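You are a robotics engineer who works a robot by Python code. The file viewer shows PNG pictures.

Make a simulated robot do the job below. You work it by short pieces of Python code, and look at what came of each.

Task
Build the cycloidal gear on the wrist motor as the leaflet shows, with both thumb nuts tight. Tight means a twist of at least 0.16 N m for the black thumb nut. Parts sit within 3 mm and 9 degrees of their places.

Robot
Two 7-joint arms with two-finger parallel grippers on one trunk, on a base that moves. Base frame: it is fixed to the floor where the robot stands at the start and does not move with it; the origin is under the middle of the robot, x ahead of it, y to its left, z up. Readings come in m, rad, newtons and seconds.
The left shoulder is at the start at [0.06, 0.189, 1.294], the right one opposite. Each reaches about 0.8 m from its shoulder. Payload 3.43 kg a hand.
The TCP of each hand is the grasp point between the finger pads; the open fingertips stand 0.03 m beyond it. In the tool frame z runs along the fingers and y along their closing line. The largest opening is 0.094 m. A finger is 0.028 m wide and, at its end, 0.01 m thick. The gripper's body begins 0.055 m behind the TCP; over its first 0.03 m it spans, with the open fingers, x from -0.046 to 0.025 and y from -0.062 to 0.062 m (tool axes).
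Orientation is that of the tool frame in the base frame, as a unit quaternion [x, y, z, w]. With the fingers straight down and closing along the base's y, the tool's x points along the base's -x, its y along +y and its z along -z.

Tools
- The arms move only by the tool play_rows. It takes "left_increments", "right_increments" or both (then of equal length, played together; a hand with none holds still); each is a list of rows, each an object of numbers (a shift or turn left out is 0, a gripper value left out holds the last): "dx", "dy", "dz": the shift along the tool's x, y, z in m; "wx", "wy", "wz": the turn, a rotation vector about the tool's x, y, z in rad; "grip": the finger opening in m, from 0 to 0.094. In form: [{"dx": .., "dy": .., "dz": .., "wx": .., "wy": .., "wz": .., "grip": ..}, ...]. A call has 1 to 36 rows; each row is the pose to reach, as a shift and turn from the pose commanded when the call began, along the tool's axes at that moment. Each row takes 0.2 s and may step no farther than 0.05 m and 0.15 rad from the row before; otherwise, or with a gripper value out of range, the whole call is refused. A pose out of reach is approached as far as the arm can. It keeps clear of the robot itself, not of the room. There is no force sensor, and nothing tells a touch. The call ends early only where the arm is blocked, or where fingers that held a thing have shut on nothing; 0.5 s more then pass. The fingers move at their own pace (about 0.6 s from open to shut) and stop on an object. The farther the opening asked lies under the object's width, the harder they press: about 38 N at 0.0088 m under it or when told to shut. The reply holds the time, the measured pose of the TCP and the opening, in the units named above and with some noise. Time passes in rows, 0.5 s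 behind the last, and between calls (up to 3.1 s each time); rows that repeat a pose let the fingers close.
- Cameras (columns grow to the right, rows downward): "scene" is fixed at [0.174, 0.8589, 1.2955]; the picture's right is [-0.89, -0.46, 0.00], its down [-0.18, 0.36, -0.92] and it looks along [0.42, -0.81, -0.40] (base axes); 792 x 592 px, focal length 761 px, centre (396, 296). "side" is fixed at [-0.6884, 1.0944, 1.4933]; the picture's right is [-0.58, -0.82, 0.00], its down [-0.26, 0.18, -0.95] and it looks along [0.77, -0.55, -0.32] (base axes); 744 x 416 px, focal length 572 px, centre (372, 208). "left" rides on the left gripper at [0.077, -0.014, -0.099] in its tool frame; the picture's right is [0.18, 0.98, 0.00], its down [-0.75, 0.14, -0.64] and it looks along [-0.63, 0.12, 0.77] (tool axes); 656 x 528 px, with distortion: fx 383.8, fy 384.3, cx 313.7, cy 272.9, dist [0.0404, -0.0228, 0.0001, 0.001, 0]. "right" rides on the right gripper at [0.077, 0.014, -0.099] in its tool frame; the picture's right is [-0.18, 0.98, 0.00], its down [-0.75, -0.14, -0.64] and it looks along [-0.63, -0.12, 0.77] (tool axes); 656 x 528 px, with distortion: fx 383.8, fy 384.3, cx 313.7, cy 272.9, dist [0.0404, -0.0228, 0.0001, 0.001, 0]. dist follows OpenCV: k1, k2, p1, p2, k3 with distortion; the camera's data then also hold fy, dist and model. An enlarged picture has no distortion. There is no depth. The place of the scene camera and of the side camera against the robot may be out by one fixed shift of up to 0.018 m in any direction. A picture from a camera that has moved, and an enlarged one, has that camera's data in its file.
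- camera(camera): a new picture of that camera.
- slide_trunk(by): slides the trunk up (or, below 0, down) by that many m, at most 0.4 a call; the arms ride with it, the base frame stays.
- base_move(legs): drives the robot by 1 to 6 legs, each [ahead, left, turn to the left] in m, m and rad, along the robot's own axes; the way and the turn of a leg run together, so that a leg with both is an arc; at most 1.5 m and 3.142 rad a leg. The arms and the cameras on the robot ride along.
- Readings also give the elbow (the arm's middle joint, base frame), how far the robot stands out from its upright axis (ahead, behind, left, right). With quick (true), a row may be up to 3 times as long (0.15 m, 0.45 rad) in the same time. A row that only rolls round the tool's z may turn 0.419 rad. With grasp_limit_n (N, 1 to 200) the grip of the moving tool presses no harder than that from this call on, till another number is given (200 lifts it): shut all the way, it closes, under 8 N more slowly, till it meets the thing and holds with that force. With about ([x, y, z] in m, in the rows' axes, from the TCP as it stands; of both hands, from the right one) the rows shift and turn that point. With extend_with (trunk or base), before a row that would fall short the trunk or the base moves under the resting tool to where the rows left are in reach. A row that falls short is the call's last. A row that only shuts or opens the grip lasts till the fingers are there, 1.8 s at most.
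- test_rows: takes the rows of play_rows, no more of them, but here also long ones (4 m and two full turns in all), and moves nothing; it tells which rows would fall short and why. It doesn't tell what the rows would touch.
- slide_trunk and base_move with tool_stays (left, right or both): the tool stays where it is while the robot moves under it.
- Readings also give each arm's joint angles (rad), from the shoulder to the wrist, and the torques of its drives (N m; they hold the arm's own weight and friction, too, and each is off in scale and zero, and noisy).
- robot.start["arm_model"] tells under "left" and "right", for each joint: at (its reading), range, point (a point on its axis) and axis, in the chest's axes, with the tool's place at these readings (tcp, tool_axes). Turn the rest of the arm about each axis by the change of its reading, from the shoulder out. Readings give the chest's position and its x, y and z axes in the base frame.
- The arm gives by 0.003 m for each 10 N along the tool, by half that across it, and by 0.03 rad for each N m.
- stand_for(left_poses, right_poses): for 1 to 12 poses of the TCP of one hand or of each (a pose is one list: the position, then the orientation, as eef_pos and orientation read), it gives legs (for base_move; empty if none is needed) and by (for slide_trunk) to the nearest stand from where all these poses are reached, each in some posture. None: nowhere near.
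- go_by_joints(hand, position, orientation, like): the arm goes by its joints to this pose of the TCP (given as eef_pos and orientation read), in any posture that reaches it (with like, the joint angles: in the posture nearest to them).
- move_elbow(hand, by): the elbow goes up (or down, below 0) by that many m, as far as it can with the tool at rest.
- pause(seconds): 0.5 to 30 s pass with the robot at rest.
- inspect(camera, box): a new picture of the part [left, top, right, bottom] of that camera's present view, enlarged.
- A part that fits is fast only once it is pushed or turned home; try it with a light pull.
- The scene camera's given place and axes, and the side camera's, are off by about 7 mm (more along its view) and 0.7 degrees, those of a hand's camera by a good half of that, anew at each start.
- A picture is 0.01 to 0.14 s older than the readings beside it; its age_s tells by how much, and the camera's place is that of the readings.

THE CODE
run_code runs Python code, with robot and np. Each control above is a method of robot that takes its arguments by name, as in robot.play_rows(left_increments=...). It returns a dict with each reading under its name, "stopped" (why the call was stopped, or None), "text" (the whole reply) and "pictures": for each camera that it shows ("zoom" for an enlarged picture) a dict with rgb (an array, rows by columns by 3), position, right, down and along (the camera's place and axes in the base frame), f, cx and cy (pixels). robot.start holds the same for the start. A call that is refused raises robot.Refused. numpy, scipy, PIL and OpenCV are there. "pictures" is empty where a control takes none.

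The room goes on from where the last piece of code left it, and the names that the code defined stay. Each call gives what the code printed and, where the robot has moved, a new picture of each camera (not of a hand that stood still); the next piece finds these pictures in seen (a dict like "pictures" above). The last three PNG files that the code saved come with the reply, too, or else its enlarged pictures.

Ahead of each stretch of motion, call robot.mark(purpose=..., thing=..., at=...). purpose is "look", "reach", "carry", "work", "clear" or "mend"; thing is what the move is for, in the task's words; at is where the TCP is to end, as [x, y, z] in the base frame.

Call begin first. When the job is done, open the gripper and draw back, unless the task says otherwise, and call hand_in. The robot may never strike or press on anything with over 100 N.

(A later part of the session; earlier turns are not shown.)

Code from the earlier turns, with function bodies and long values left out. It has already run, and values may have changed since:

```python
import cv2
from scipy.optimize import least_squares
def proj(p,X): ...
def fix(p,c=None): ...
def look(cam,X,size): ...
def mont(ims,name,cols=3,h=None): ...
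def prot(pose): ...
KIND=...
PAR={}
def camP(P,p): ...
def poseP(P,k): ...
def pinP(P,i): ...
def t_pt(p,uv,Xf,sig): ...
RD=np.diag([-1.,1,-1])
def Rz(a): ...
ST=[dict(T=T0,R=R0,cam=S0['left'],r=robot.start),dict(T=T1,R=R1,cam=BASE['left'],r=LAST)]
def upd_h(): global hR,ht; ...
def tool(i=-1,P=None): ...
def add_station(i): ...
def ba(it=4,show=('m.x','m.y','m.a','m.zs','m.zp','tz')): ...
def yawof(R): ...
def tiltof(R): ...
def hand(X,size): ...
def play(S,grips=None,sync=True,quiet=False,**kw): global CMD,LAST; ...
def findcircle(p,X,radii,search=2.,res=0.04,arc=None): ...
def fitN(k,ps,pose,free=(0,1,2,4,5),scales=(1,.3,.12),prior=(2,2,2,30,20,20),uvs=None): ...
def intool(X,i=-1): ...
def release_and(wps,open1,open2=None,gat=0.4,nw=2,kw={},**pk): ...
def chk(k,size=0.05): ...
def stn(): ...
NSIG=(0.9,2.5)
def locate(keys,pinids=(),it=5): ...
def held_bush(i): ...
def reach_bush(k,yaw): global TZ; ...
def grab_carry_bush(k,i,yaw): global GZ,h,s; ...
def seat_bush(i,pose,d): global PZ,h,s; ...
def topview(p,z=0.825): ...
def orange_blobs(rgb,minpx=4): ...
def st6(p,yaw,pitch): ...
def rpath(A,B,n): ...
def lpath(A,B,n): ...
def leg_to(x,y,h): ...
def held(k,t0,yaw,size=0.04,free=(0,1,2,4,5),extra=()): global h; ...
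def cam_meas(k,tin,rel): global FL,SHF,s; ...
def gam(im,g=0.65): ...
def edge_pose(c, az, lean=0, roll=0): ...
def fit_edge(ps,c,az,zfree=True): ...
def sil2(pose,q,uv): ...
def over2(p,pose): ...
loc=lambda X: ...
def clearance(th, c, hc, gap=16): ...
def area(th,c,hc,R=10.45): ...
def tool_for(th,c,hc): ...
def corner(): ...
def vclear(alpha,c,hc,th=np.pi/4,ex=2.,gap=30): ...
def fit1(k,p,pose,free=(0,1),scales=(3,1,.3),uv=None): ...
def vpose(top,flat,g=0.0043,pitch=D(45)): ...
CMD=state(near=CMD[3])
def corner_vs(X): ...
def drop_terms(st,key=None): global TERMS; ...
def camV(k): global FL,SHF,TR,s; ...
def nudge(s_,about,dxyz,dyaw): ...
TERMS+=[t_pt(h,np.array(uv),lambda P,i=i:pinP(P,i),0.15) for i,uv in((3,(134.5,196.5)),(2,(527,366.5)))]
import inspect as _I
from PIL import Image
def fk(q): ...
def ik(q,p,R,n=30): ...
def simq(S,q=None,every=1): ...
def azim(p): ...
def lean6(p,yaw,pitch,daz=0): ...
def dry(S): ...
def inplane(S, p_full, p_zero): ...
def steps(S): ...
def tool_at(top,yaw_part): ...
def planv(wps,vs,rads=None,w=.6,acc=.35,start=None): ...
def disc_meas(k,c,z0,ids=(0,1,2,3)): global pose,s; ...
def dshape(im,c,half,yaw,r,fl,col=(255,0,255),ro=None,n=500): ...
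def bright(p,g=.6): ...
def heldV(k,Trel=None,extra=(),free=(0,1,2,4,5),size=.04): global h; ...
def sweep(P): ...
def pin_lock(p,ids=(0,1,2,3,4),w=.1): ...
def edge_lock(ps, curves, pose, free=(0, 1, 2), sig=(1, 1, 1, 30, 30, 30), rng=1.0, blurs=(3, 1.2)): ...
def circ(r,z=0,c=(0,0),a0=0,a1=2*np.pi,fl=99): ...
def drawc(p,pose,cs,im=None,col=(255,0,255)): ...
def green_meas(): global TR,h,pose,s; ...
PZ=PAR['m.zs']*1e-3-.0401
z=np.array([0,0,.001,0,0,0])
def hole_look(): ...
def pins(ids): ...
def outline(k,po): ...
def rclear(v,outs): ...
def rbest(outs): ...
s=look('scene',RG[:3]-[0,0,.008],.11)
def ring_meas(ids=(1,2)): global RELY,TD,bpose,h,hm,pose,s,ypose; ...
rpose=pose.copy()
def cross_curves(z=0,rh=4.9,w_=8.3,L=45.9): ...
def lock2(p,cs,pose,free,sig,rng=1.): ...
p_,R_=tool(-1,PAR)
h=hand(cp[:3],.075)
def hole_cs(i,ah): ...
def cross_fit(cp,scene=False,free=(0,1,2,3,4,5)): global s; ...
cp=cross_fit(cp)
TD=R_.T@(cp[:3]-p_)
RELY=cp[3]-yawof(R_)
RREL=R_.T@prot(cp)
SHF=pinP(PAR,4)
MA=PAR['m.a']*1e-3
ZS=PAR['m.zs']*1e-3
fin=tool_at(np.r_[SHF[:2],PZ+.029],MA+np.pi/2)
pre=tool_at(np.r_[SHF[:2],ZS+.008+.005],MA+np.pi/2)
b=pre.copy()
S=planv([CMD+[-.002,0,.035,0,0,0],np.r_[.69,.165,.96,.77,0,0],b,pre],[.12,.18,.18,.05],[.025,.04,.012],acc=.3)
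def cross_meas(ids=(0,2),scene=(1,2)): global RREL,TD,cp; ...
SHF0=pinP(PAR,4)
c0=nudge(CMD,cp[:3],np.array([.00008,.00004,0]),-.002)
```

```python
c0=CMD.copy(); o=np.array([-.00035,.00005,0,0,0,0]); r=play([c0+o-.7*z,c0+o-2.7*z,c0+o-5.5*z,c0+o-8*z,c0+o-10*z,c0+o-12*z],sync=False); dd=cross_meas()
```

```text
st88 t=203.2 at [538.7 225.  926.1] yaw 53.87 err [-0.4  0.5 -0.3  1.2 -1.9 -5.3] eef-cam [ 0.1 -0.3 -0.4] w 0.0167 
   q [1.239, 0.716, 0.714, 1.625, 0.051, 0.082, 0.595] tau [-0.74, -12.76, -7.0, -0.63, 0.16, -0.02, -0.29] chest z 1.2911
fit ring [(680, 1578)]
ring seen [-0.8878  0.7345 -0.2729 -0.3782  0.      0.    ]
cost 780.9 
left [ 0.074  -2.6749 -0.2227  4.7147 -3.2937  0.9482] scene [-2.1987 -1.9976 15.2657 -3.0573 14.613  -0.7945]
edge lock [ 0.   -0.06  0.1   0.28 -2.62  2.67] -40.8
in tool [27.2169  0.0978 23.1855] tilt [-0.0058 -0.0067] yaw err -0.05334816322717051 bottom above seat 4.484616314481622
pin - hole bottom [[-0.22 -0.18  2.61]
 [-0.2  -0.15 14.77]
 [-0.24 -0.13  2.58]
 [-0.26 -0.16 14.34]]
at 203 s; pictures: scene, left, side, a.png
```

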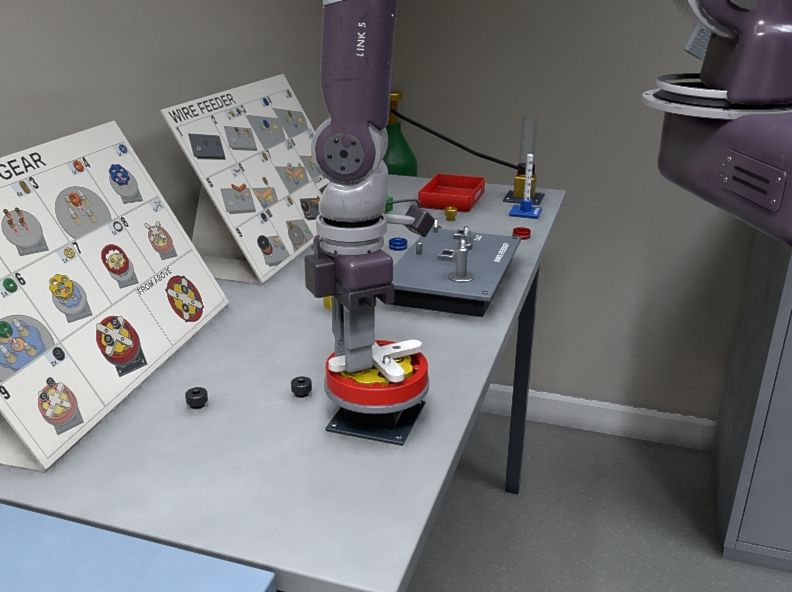

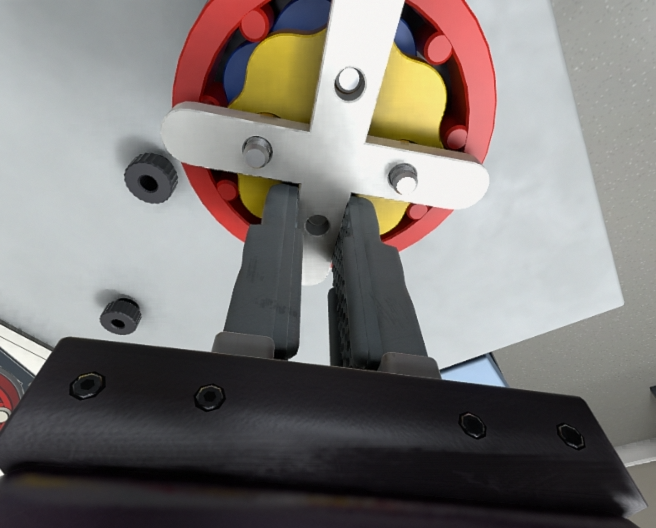

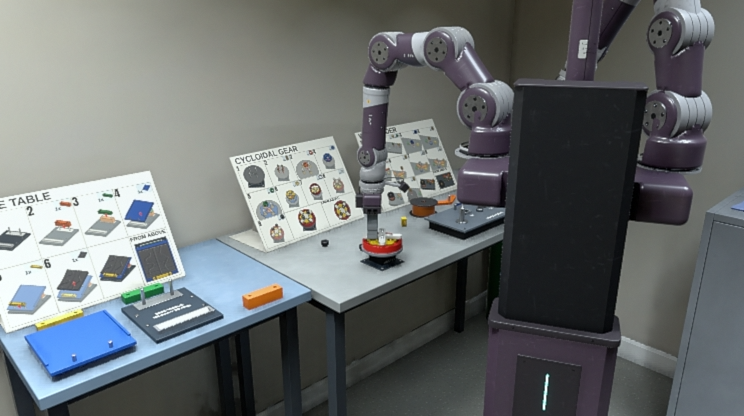

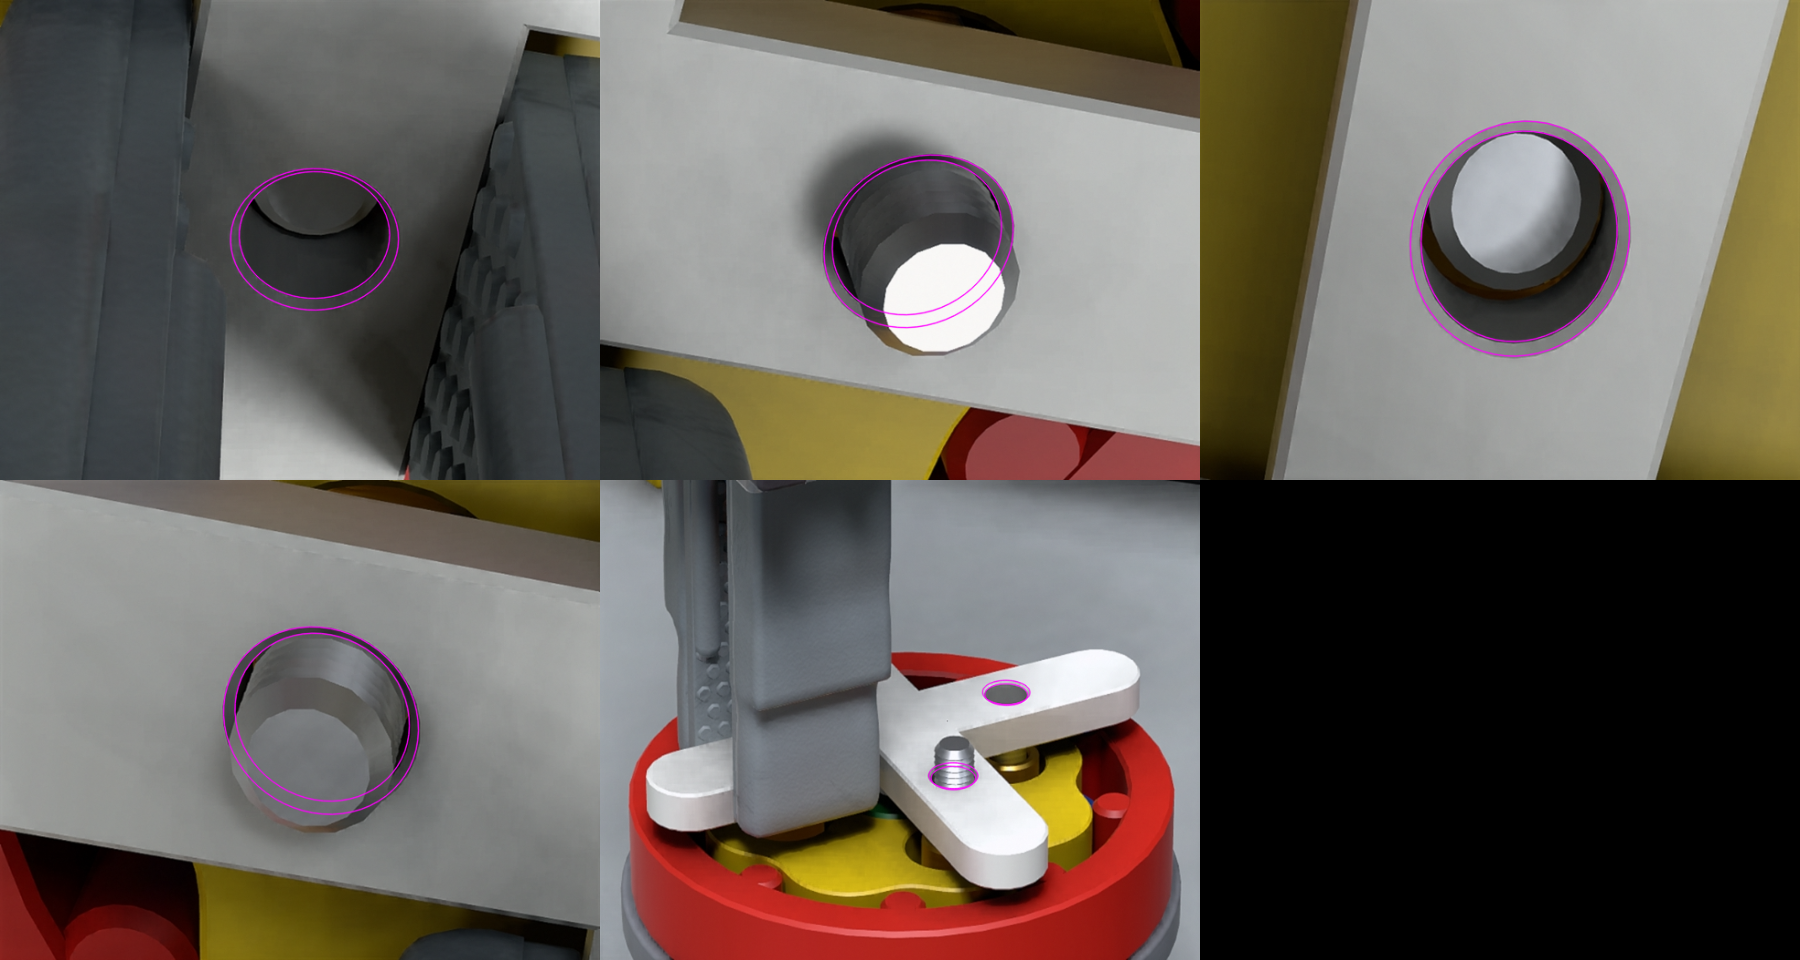

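```python
c0=CMD.copy(); o=np.array([-.00005,-.00005,0,0,0,0]); r=play([c0+o-1.5*z,c0+o-3.5*z,c0+o-4.9*z],sync=False)
robot.mark(purpose='clear',thing='white cross',at=[float(x) for x in CMD[:3]])
r=play([CMD.copy()],{0:.027},sync=False); dd=cross_meas()
print([k for k in KIND if KIND[k]=='nut'])
NUT={}; ims=[]
for k in [k for k in KIND if KIND[k]=='nut']:
    X=poseP(PAR,k); hh=hand(X[:3]-[0,0,.005],.04); ss=look('scene',X[:3]-[0,0,.005],.04); cs=[circ(5.25),circ(11.3)]
    NUT[k]=edge_lock([bright(hh),bright(ss)],[cs[:1],cs[:1]],np.r_[X[:3],0,0,0],free=(0,1,2),sig=(1.5,1.5,1,1,1,1)); print(k,NUT[k])
    ims+=[drawc(bright(hh),NUT[k],cs),drawc(bright(ss),NUT[k],cs)]
mont(ims,'b.png',2)
```

```text
st89 t=204.2 at [538.2 224.5 922.3] yaw 53.84 err [-0.9  0.1  0.8  0.6 -2.8 -3.3] eef-cam [-0.3  0.5  0.6] w 0.0167 
   q [1.241, 0.73, 0.716, 1.613, 0.056, 0.08, 0.588] tau [-0.18, -12.4, -6.78, -0.96, 0.09, 0.03, -0.24] chest z 1.2911
st90 t=204.7 at [538.4 224.4 922.2] yaw 53.85 err [-0.7  0.   0.8  0.8 -3.  -2.8] eef-cam [-0.3  0.5  0.6] w 0.0268 
   q [1.241, 0.73, 0.714, 1.613, 0.054, 0.08, 0.592] tau [-0.74, -12.99, -6.94, -0.46, 0.08, -0.04, -0.26] chest z 1.2911
fit ring [(684, 1654)]
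ring seen [-0.8874 -1.0473 -0.0829  0.1806  0.      0.    ]
cost 790.1 
left [ 0.081  -2.6598 -0.2125  4.6808 -3.2702  0.9576] scene [-2.1753 -2.0003 15.3001 -3.0545 14.6048 -0.792 ]
edge lock [-0.22 -0.01 -0.28  0.16  7.46 -0.04] -41.7
in tool [27.3543  0.276  23.4601] tilt [-0.0003 -0.0041] yaw err -0.15341108038561113 bottom above seat -0.522749144615569
pin - hole bottom [[-0.05 -0.44  7.56]
 [-0.03 -0.34 19.66]
 [-0.13 -0.33  7.66]
 [-0.14 -0.42 19.49]]
['nut1', 'nut2']
edge lock [-0.5  -0.15  0.33  0.    0.    0.  ] -10.5
nut1 [0.7185 0.2742 0.838  0.     0.     0.    ]
edge lock [-0.04 -0.13  0.15  0.    0.    0.  ] -9.0
nut2 [0.6256 0.1985 0.8379 0.     0.     0.    ]
at 205 s; pictures: scene, left, side, a.png, b.png
```

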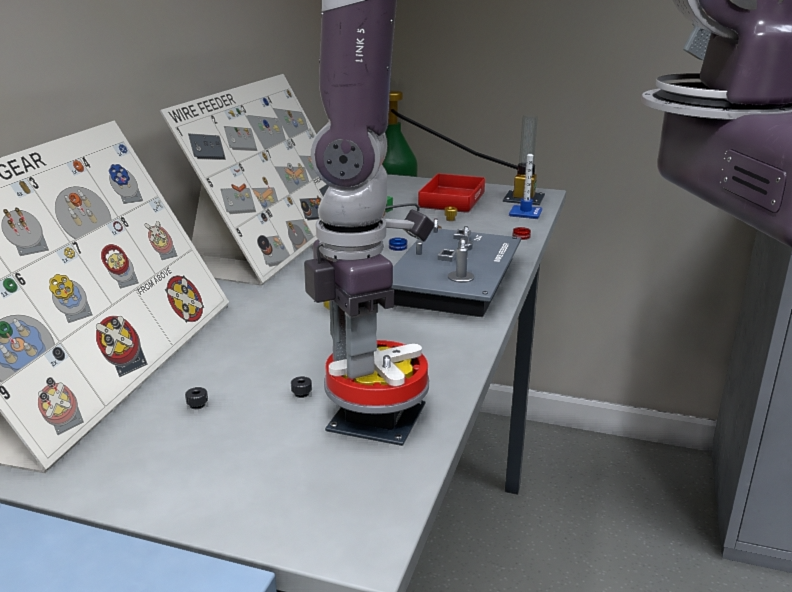

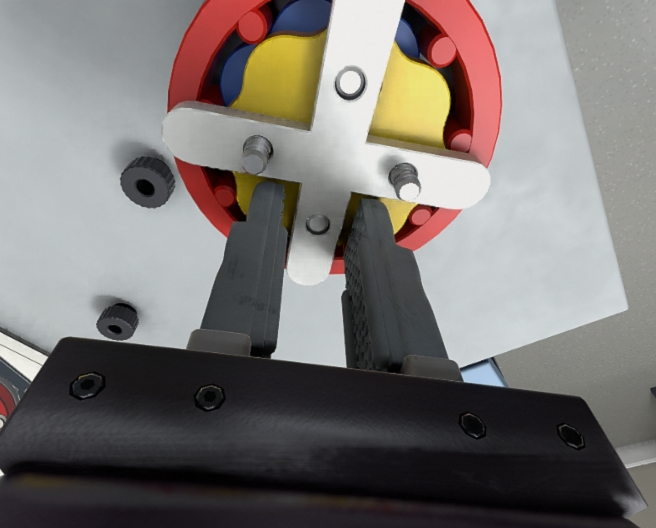

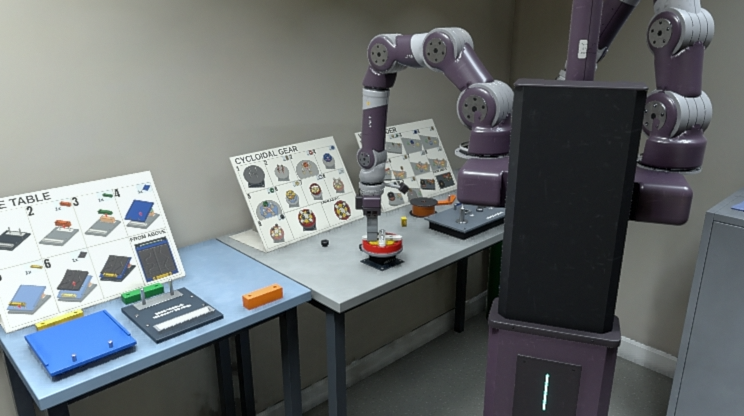

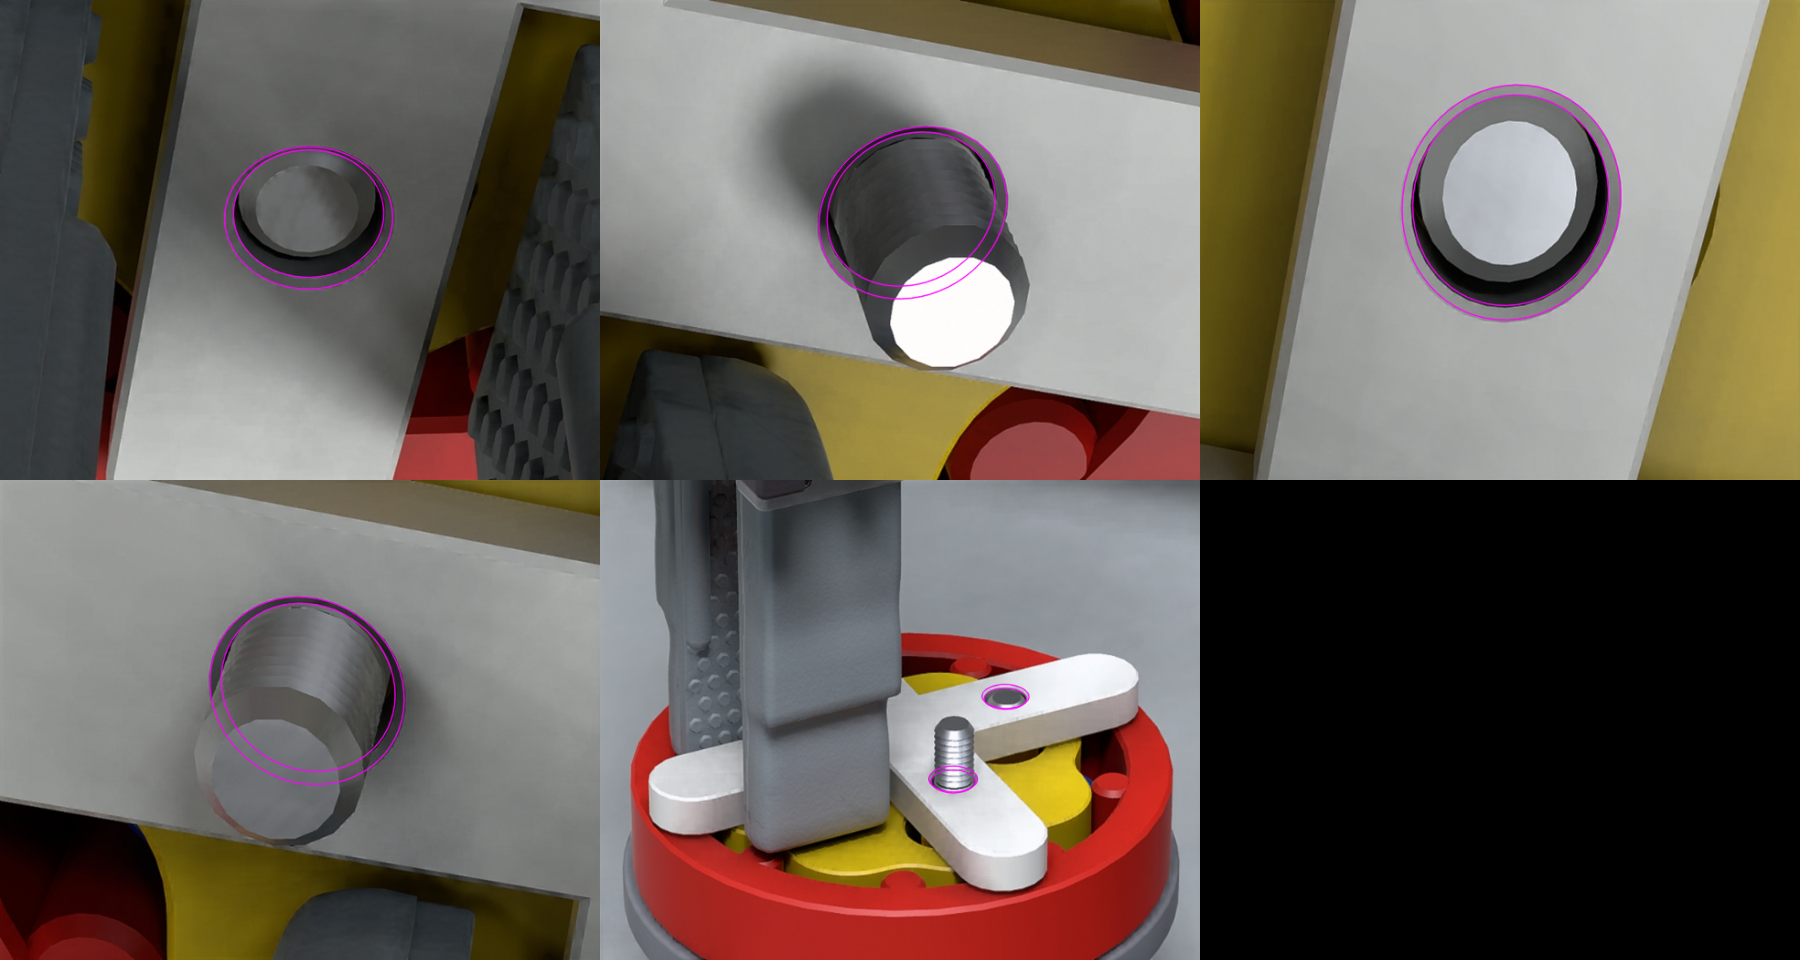

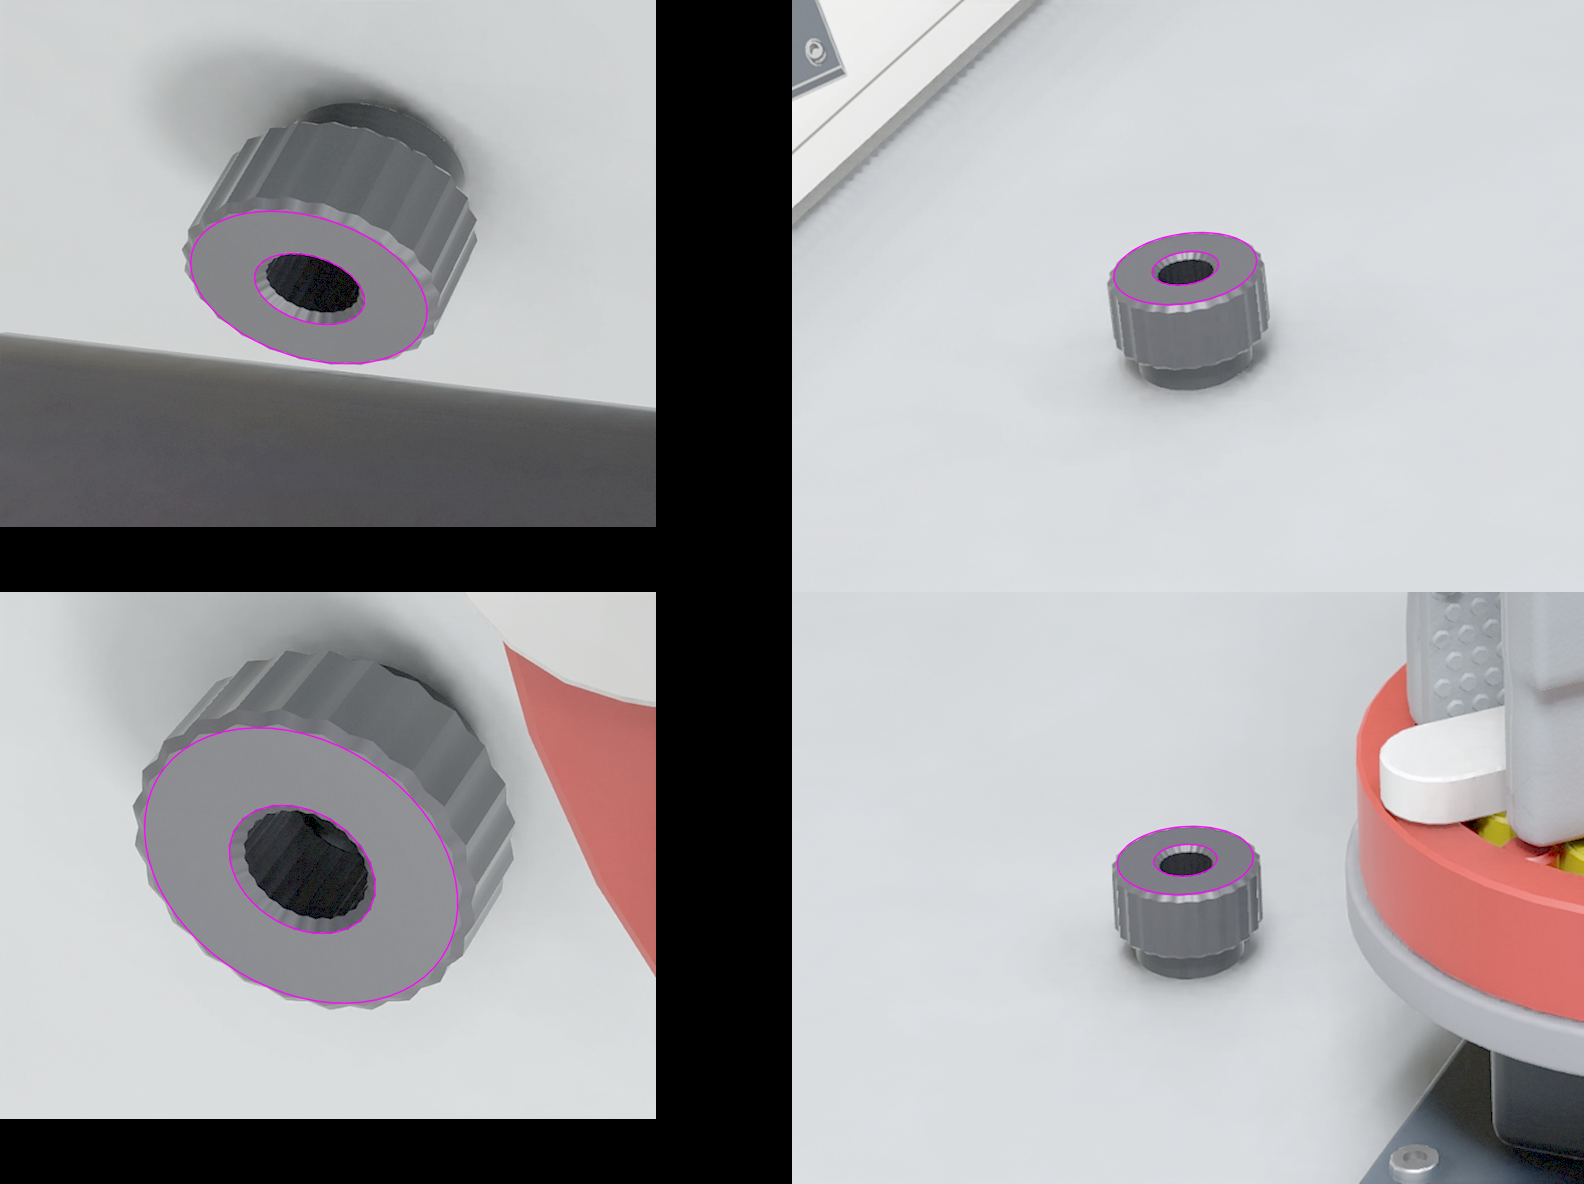

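```python
for i in range(85,91): drop_terms(i,'m.x')
ba(4,[]); upd_h(); ZC=cp[2]
N=NUT['nut2']; YW=azim(pinP(PAR,0))+2.88; gN=np.r_[N[:2],N[2]+.019,YW,0,0]
robot.mark(purpose='reach',thing='black thumb nut',at=[float(x) for x in gN[:3]])
a=CMD.copy(); a[2]=.957; b=gN.copy(); b[2]=.95; b[3]-=.45; c=gN+[0,0,.022,0,0,0]
S=planv([a,b,c],[.12,.2,.2],[.01,.06],w=.7); print(np.round(S,3),steps(S))
r=play(S,{5:.04})
def nut_meas(X,scene=True,tilt=(0,0),sig=1.2):
    global h,s
    add_station(len(ST)-1); h=bright(hand(X[:3]-[0,0,.003],.035)); ps=[h]; cs=[circ(5.25),circ(4.4,-.85),circ(11.3)]
    if scene: s=bright(look('scene',X[:3]-[0,0,.008],.04)); ps.append(s)
    po=edge_lock(ps,[cs[:1]+cs[2:]]*len(ps),np.r_[X[:3],0,tilt],free=(0,1,2),sig=(sig,sig,sig*.7,1,1,1)); print('nut',po[:3],'in tool',intool(po))
    mont([drawc(p,po,cs,p['rgb'].copy()) for p in ps],'a.png',2); return po
npo=nut_meas(N)
```

```text
cost 760.6 
left [ 0.1127 -2.6512 -0.1828  4.72   -3.4187  1.046 ] scene [-2.2731 -2.0416 15.2793 -3.0539 14.6527 -0.7527]
[[ 0.539  0.224  0.928  0.939 -0.001 -0.001]
 [ 0.539  0.224  0.949  0.939 -0.001 -0.001]
 [ 0.544  0.223  0.957  1.038 -0.001 -0.001]
 [ 0.551  0.221  0.956  1.176 -0.001 -0.001]
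 [ 0.559  0.219  0.955  1.314 -0.001 -0.001]
 [ 0.566  0.216  0.955  1.453 -0.001 -0.001]
 [ 0.573  0.214  0.954  1.592 -0.    -0.001]
 [ 0.58   0.212  0.954  1.731 -0.    -0.001]
 [ 0.587  0.21   0.953  1.869 -0.    -0.   ]
 [ 0.595  0.208  0.953  2.008 -0.    -0.   ]
 [ 0.602  0.206  0.952  2.147 -0.    -0.   ]
 [ 0.609  0.204  0.951  2.286 -0.    -0.   ]
 [ 0.616  0.201  0.951  2.424 -0.    -0.   ]
 [ 0.622  0.2    0.945  2.563 -0.    -0.   ]
 [ 0.625  0.199  0.933  2.702 -0.    -0.   ]
 [ 0.626  0.199  0.913  2.841  0.     0.   ]
 [ 0.626  0.199  0.894  2.96   0.     0.   ]
 [ 0.626  0.199  0.883  3.033  0.     0.   ]
 [ 0.626  0.199  0.879  3.057  0.     0.   ]] (np.float64(0.020144431735744737), 0.1387415063458041)
st91 t=208.9 at [624.4 198.3 878. ] yaw 175.31 err [-1.1 -0.2 -0.9  2.9 -0.2  2. ] eef-cam [-0.5 -0.4 -0.5] w 0.04 
   q [1.114, 1.037, 0.545, 1.278, -0.002, 0.283, 2.894] tau [-0.94, -15.41, -7.92, -1.44, 0.0, -0.08, -0.25] chest z 1.2911
edge lock [ 0.23 -0.   -0.08  0.    0.    0.  ] -15.5
nut [0.6258 0.1985 0.8378] in tool [ 0.9074  0.1021 40.6954]
at 209 s; pictures: scene, left, side, a.png
```

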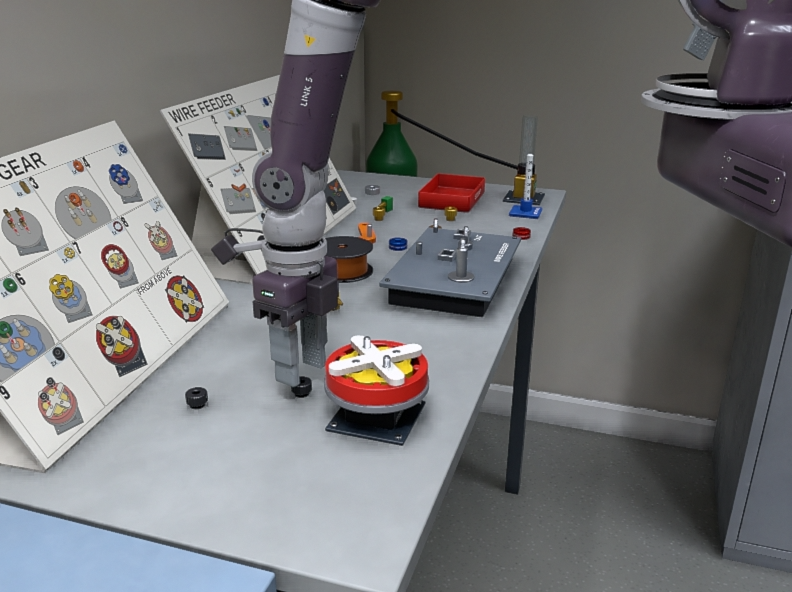

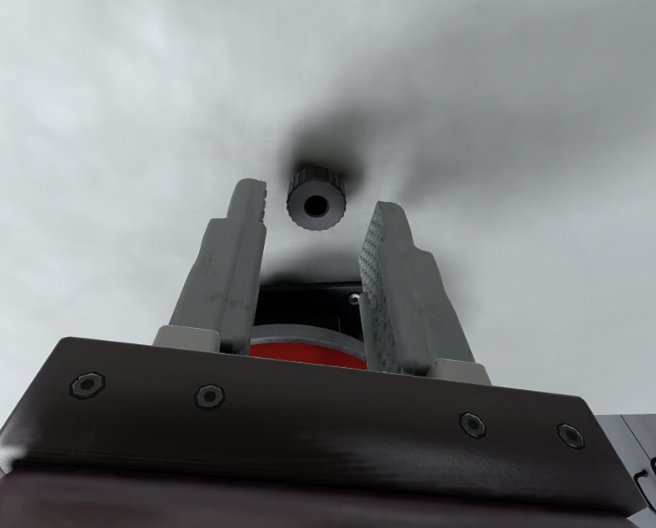

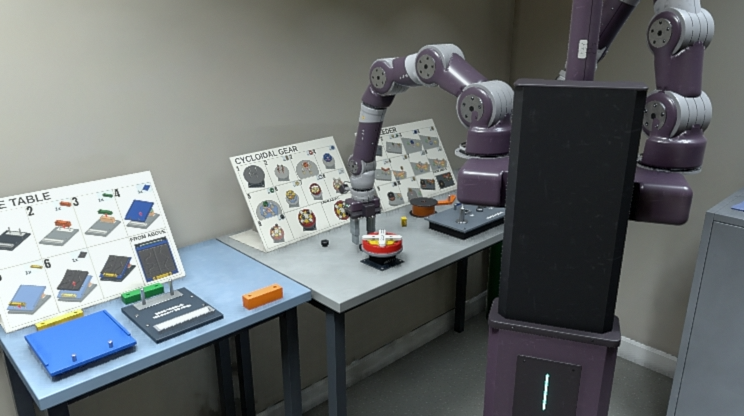

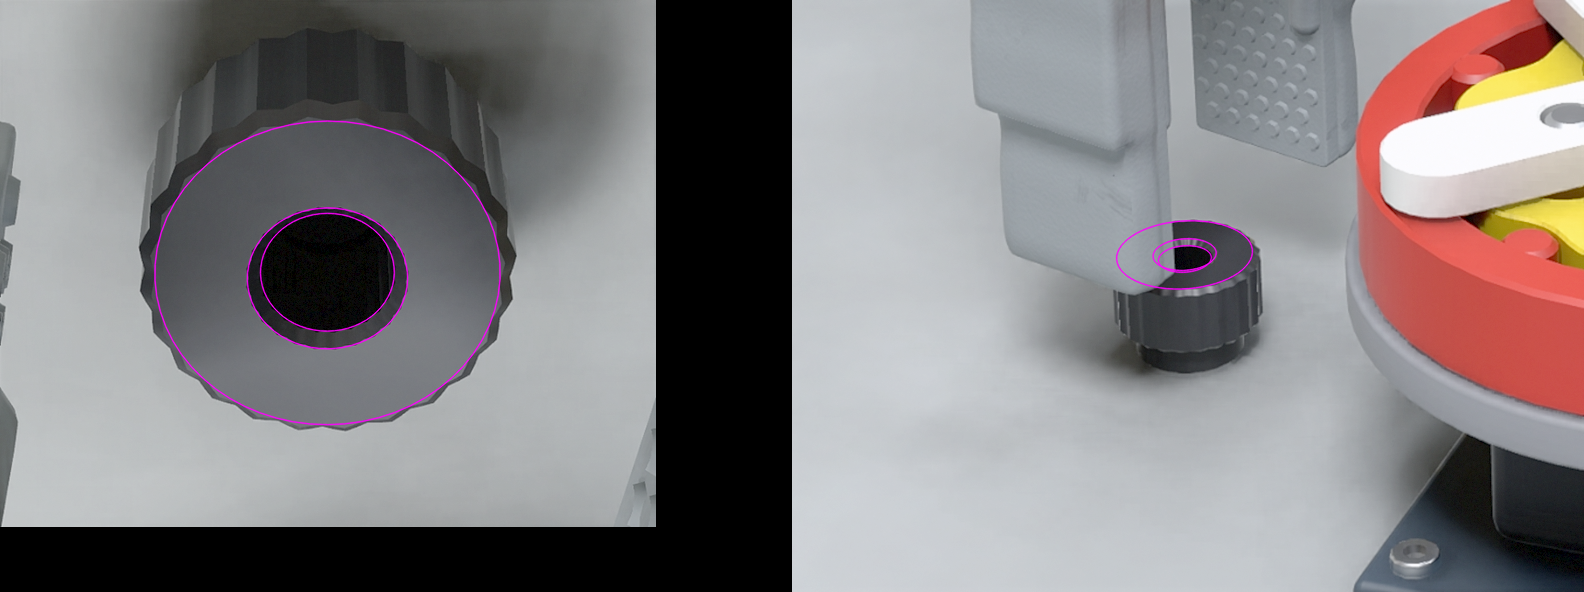

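```python
g=np.r_[npo[:2],npo[2]+.0192,CMD[3],0,0]
S=list(planv([g],[.1]))+[g]; r=play(S,{len(S)-1:0.0},grasp_limit_n=22)
npo=nut_meas(npo,scene=False,sig=.8); p_,R_=tool(-1,PAR); TN=R_.T@(npo[:3]-p_)
assert .022<r['left_gripper_width']<.026
SP=pinP(PAR,0); pre=np.r_[SP+[0,0,.018+.004]-Rz(YW)@RD@TN,YW,0,0]
robot.mark(purpose='carry',thing='black thumb nut',at=[float(x) for x in pre[:3]-[0,0,.006]])
a=CMD.copy(); a[2]=.965; b=pre.copy(); b[2]=.965
r=play(planv([a,b,pre],[.18,.15,.05],[.03,.01]))
def nut_vs(i,ids):
    global TN,npo
    add_station(len(ST)-1); v=pins(list(ids)); upd_h(); ba(3,[]); p_,R_=tool(-1,PAR); Image.fromarray(v).save('b.png')
    npo=nut_meas(p_+R_@TN,scene=False,tilt=tiltof(R_),sig=.4); TN=R_.T@(npo[:3]-p_)
    d=pinP(PAR,i)-(npo[:3]+prot(npo)@[0,0,-.018]); print('stud - nut bottom',d*1e3)
    s=bright(look('scene',npo[:3]-[0,0,.015],.04)); cs=[circ(8.5,-17.5),circ(12.3,-11.2),circ(11.3)]
    mont([drawc(h,npo,[circ(5.25),circ(11.3)],h['rgb'].copy()),drawc(s,np.r_[pinP(PAR,i),0,0,0],[circ(3),circ(4,-1)],drawc(s,npo,cs,s['rgb'].copy()),(0,255,0))],'a.png',2); return d
d=nut_vs(0,(1,3))
```

```text
st92 t=211.1 at [625.9 198.3 856.6] yaw 175.30 err [ 0.1 -0.3 -0.4  2.   1.7  2.9] eef-cam [-1.2  0.7 -0.9] w 0.0238 
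   q [1.112, 1.108, 0.538, 1.223, -0.01, 0.274, 2.902] tau [-1.01, -14.82, -8.06, -1.75, 0.14, 0.03, -0.27] chest z 1.2911
edge lock [ 1.49 -1.05  0.28  0.    0.    0.  ] -5.8
nut [0.6273 0.1975 0.8381] in tool [ 0.1502  0.0767 19.4986]
st93 t=213.3 at [543.4 188.9 951. ] yaw 175.24 err [ 0.7  0.9 -0.5  1.8  3.7 -1.1] eef-cam [-0.1  0.8  0.2] w 0.0238 
   q [1.126, 0.628, 0.707, 1.695, -0.024, 0.108, 2.902] tau [-0.79, -12.62, -7.14, -0.67, 0.17, -0.08, -0.28] chest z 1.2911
pin lock [ 0.94 -1.12 -0.58] -8.7
cost 763.8 
left [ 0.0849 -2.6396 -0.1448  4.6965 -3.4601  1.0866] scene [-2.3467 -2.0429 15.3348 -3.0529 14.7148 -0.7271]
pin 1 [ 6.9   0.2  -0.06  3.  ]; pin 3 [ 1.76 -0.74  0.    3.15]; cost 777.6 
left [ 0.0951 -2.6169 -0.1212  4.8156 -3.5325  1.0144] scene [-2.4178 -2.0548 15.3209 -3.0513 14.7559 -0.7134]
edge lock [0.06 0.02 0.14 0.   0.   0.  ] -6.4
nut [0.5427 0.189  0.9309] in tool [ 0.2041  0.0483 19.3588]
stud - nut bottom [ 0.2007 -1.2354 -3.015 ]
at 213 s; pictures: scene, left, side, b.png, a.png
```

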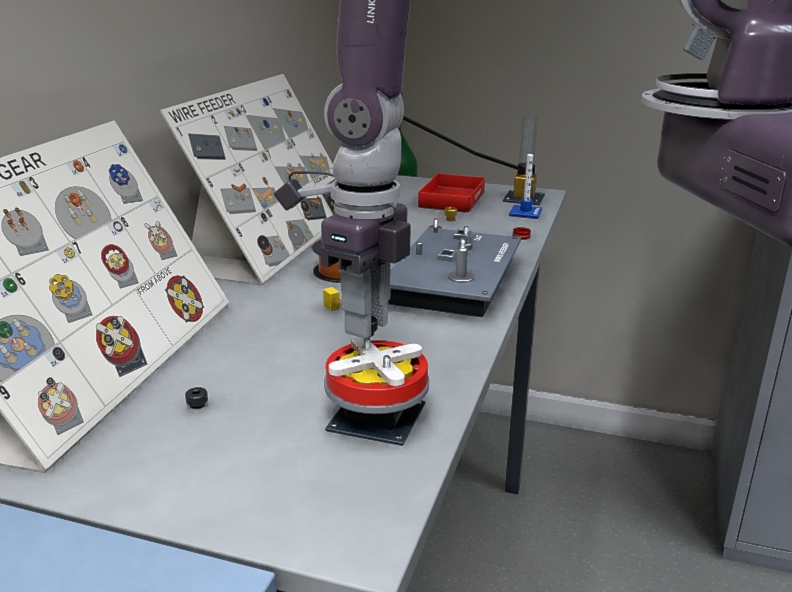

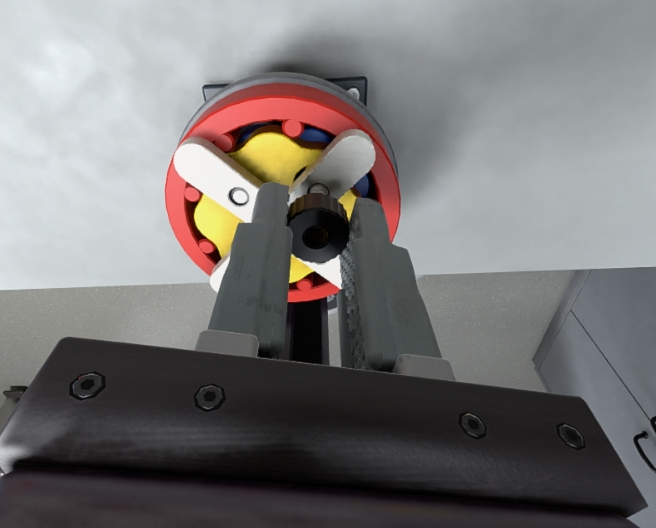

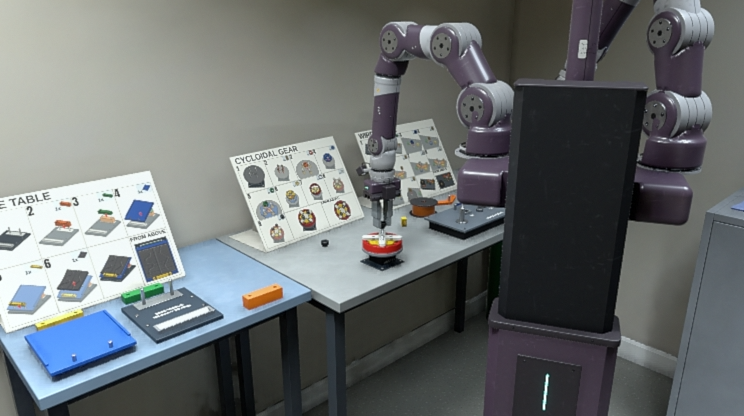

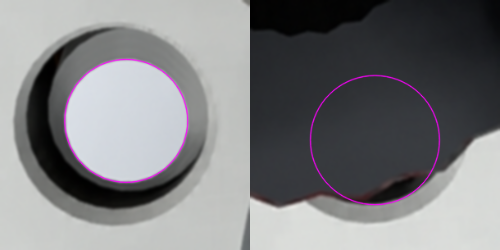

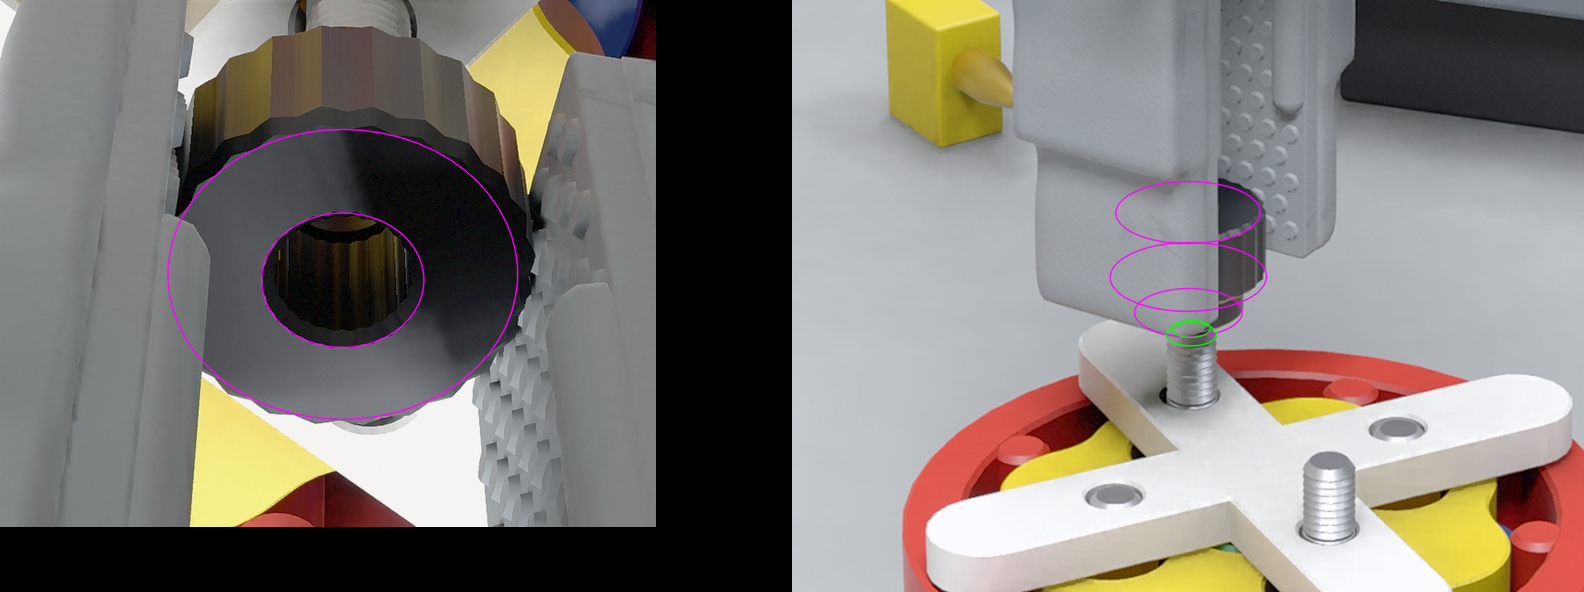

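```python
drop_terms(93,'m.x'); ba(4,[]); upd_h()
s=look('scene',rpose[:3],.1); rp2=fitN('ring',[s],rpose,free=(0,1,3)); print((rp2-rpose)*1e3)
ringcs=[circ(3.45,0,43.84*np.array([np.cos(a_),np.sin(a_)])) for a_ in np.arange(9)*2*np.pi/9]
def station_fix(ids=()):
    # shift of this station only, from the ring (and visible pins); the calibration stays
    i=len(ST)-1; add_station(i); hr=hand(rpose[:3],.125)
    pr=fitN('ring',[hr],rpose,free=(0,1,2,3),scales=(2,1,.3,.12),prior=(2,2,.8,4,1,1)); print('ring seen',(pr-rpose)*1e3)
    obs=[]
    for a_ in np.arange(4)*np.pi/2:
        L=np.array([.045*np.cos(a_),.045*np.sin(a_),0]); obs.append((hr,proj(camP(PAR,hr),pr[:3]+prot(pr)@L)[0],rpose[:3]+prot(rpose)@L,.15))
    def solve_():
        keys=[f'n.{i}.{j}' for j in range(6)]
        def f(v):
            for k_,x in zip(keys,v): PAR[k_]=x
            out=[]
            for p,uv,X,sg in obs:
                q=camP(PAR,p); out+=list((proj(q,X)[0]-uv)*np.linalg.norm(X-q['position'])/q['f']*1e3/sg)
            return np.r_[out,v/NSIG]
        f(least_squares(f,np.zeros(6)+.01,diff_step=1e-2).x)
    solve_()
    for j in ids:
        X=pinP(PAR,j); p=hand(X,.025); Xf,b_,v=findcircle(p,X,np.arange(2.8,3.15,.1)); print('pin',j,np.round(b_,2))
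        if b_[0]>2.5 and np.hypot(b_[1],b_[2])<.8: obs.append((p,proj(camP(PAR,p),Xf)[0],X,.08))
    solve_()
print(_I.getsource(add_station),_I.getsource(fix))
```

```text
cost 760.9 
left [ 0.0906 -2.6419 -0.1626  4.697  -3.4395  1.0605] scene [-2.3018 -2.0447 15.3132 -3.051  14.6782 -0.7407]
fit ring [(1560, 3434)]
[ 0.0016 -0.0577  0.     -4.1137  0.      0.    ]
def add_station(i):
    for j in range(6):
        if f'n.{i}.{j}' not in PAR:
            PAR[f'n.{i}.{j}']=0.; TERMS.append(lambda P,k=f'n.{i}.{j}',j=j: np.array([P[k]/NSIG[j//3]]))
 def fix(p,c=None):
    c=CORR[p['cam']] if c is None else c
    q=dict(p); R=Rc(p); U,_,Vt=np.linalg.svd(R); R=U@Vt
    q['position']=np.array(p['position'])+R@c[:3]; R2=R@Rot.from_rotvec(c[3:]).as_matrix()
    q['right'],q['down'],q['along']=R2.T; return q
at 213 s; pictures: 929_zoom.png
```

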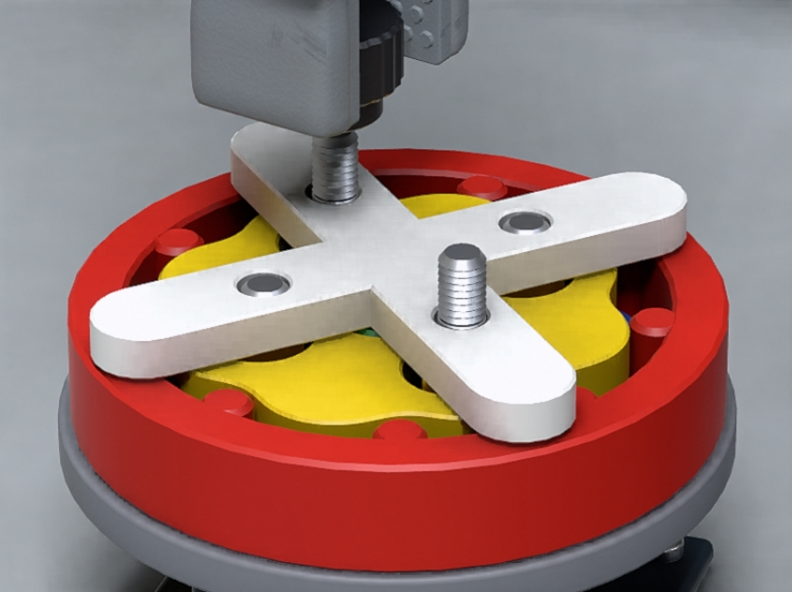

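```python
NS6=np.repeat(NSIG,3); print(NS6)
def station_fix(ids=()):
    i=len(ST)-1; add_station(i); hr=hand(rpose[:3],.125)
    pr=fitN('ring',[hr],rpose,free=(0,1,2,3),scales=(2,1,.3,.12),prior=(2,2,.8,4,1,1)); print('ring seen',((pr-rpose)*1e3).round(2))
    obs=[]
    for a_ in np.arange(4)*np.pi/2:
        L=np.array([.045*np.cos(a_),.045*np.sin(a_),0]); obs.append((hr,proj(camP(PAR,hr),pr[:3]+prot(pr)@L)[0],rpose[:3]+prot(rpose)@L,.15))
    def solve_():
        keys=[f'n.{i}.{j}' for j in range(6)]
        def f(v):
            v=v-10
            for k_,x in zip(keys,v): PAR[k_]=x
            out=[]
            for p,uv,X,sg in obs:
                q=camP(PAR,p); out+=list((proj(q,X)[0]-uv)*np.linalg.norm(X-q['position'])/q['f']*1e3/sg)
            return np.r_[out,v/NS6]
        f(least_squares(f,np.zeros(6)+10,diff_step=1e-4).x)
    solve_()
    for j in ids:
        X=pinP(PAR,j); p=hand(X,.025); Xf,b_,v=findcircle(p,X,np.arange(2.8,3.15,.1)); print('pin',j,np.round(b_,2))
        if b_[0]>2.5 and np.hypot(b_[1],b_[2])<.8: obs.append((p,proj(camP(PAR,p),Xf)[0],X,.08))
    solve_()
def nut_vs(i,ids=(),sig=.4):
    global TN,npo
    station_fix(ids); p_,R_=tool(-1,PAR)
    npo=nut_meas(p_+R_@TN,scene=False,tilt=tiltof(R_),sig=sig); TN=R_.T@(npo[:3]-p_)
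    d=pinP(PAR,i)-(npo[:3]+prot(npo)@[0,0,-.018]); print('stud - nut bottom',d*1e3,'gap to cross',(npo[2]-.018-ZC)*1e3,'tool-CMD',(p_-CMD[:3])*1e3)
    s=bright(look('scene',np.r_[npo[:2],ZC+.012],.04)); cs=[circ(8.5,-17.5),circ(12.3,-11.2),circ(11.3)]
    mont([drawc(h,np.r_[pinP(PAR,i),0,0,0],[circ(4,-11.5),circ(4,-8)],drawc(h,npo,[circ(5.25),circ(11.3)],h['rgb'].copy()),(0,255,0)),drawc(s,np.r_[pinP(PAR,i),0,0,0],[circ(3),circ(4,-1)],drawc(s,npo,cs,s['rgb'].copy()),(0,255,0))],'a.png',2); return d
d=nut_vs(0,(1,))
```

```text
[0.9 0.9 0.9 2.5 2.5 2.5]
fit ring [(999, 2091)]
ring seen [ 0.98 -0.87 -0.63 -0.95  0.    0.  ]
pin 1 [ 6.35 -0.04 -0.04  3.  ]
edge lock [ 0.11 -0.01  0.11  0.    0.    0.  ] -6.4
nut [0.5429 0.189  0.932 ] in tool [ 0.318   0.0464 19.2464]
stud - nut bottom [-0.0357 -1.1908 -4.0859] gap to cross 15.701597576549986 tool-CMD [-0.3256  0.7743 -0.0497]
at 213 s; pictures: a.png
```

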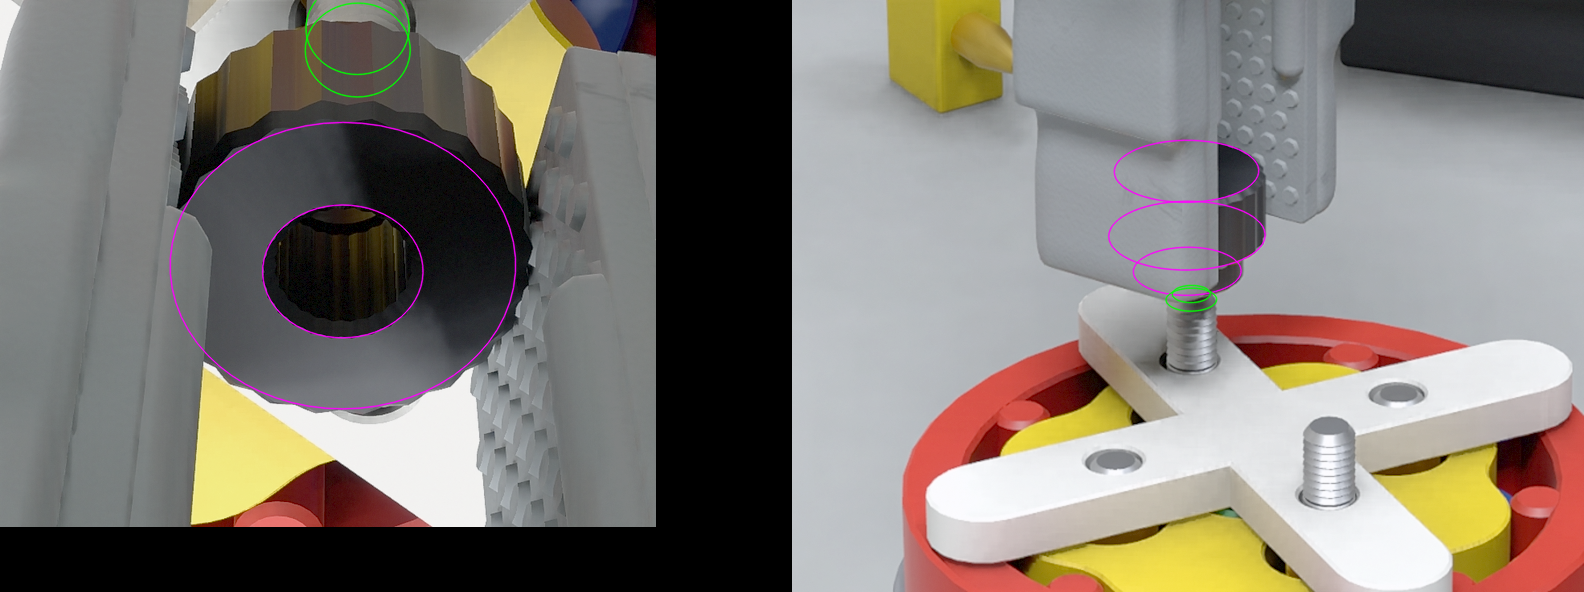

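```python
c0=CMD.copy(); o=np.array([-.0001,-.0007,0,0,0,0]); r=play([c0+.5*o-1*z,c0+o-2.4*z,c0+o-3.4*z],sync=False); d=nut_vs(0,(1,))
if np.linalg.norm(d[:2])<.0008:
    c0=CMD.copy(); o=np.r_[.5*d[:2],0,0,0,0]; r=play([c0+o-1*z,c0+o-2.5*z,c0+o-4.2*z],sync=False); d=nut_vs(0,(1,))
```

```text
st94 t=214.2 at [543.6 187.8 949.1] yaw 175.25 err [ 0.8  0.3  1.2  1.5  2.3 -1.5] eef-cam [-0.8  0.6  0.4] w 0.0238 
   q [1.124, 0.637, 0.709, 1.686, -0.024, 0.106, 2.906] tau [-0.4, -11.79, -7.5, -1.09, 0.15, 0.02, -0.31] chest z 1.2911
fit ring [(1009, 2395)]
ring seen [ 0.85 -0.7   0.14 -0.65  0.    0.  ]
pin 1 [6.81 0.02 0.04 3.  ]
edge lock [0.11 0.01 0.16 0.   0.   0.  ] -6.7
nut [0.544  0.1879 0.9295] in tool [ 0.4227  0.0291 19.0834]
stud - nut bottom [-1.1713 -0.0062 -1.5922] gap to cross 13.207904110889569 tool-CMD [0.7997 0.3131 0.6934]
at 214 s; pictures: scene, side, a.png
```

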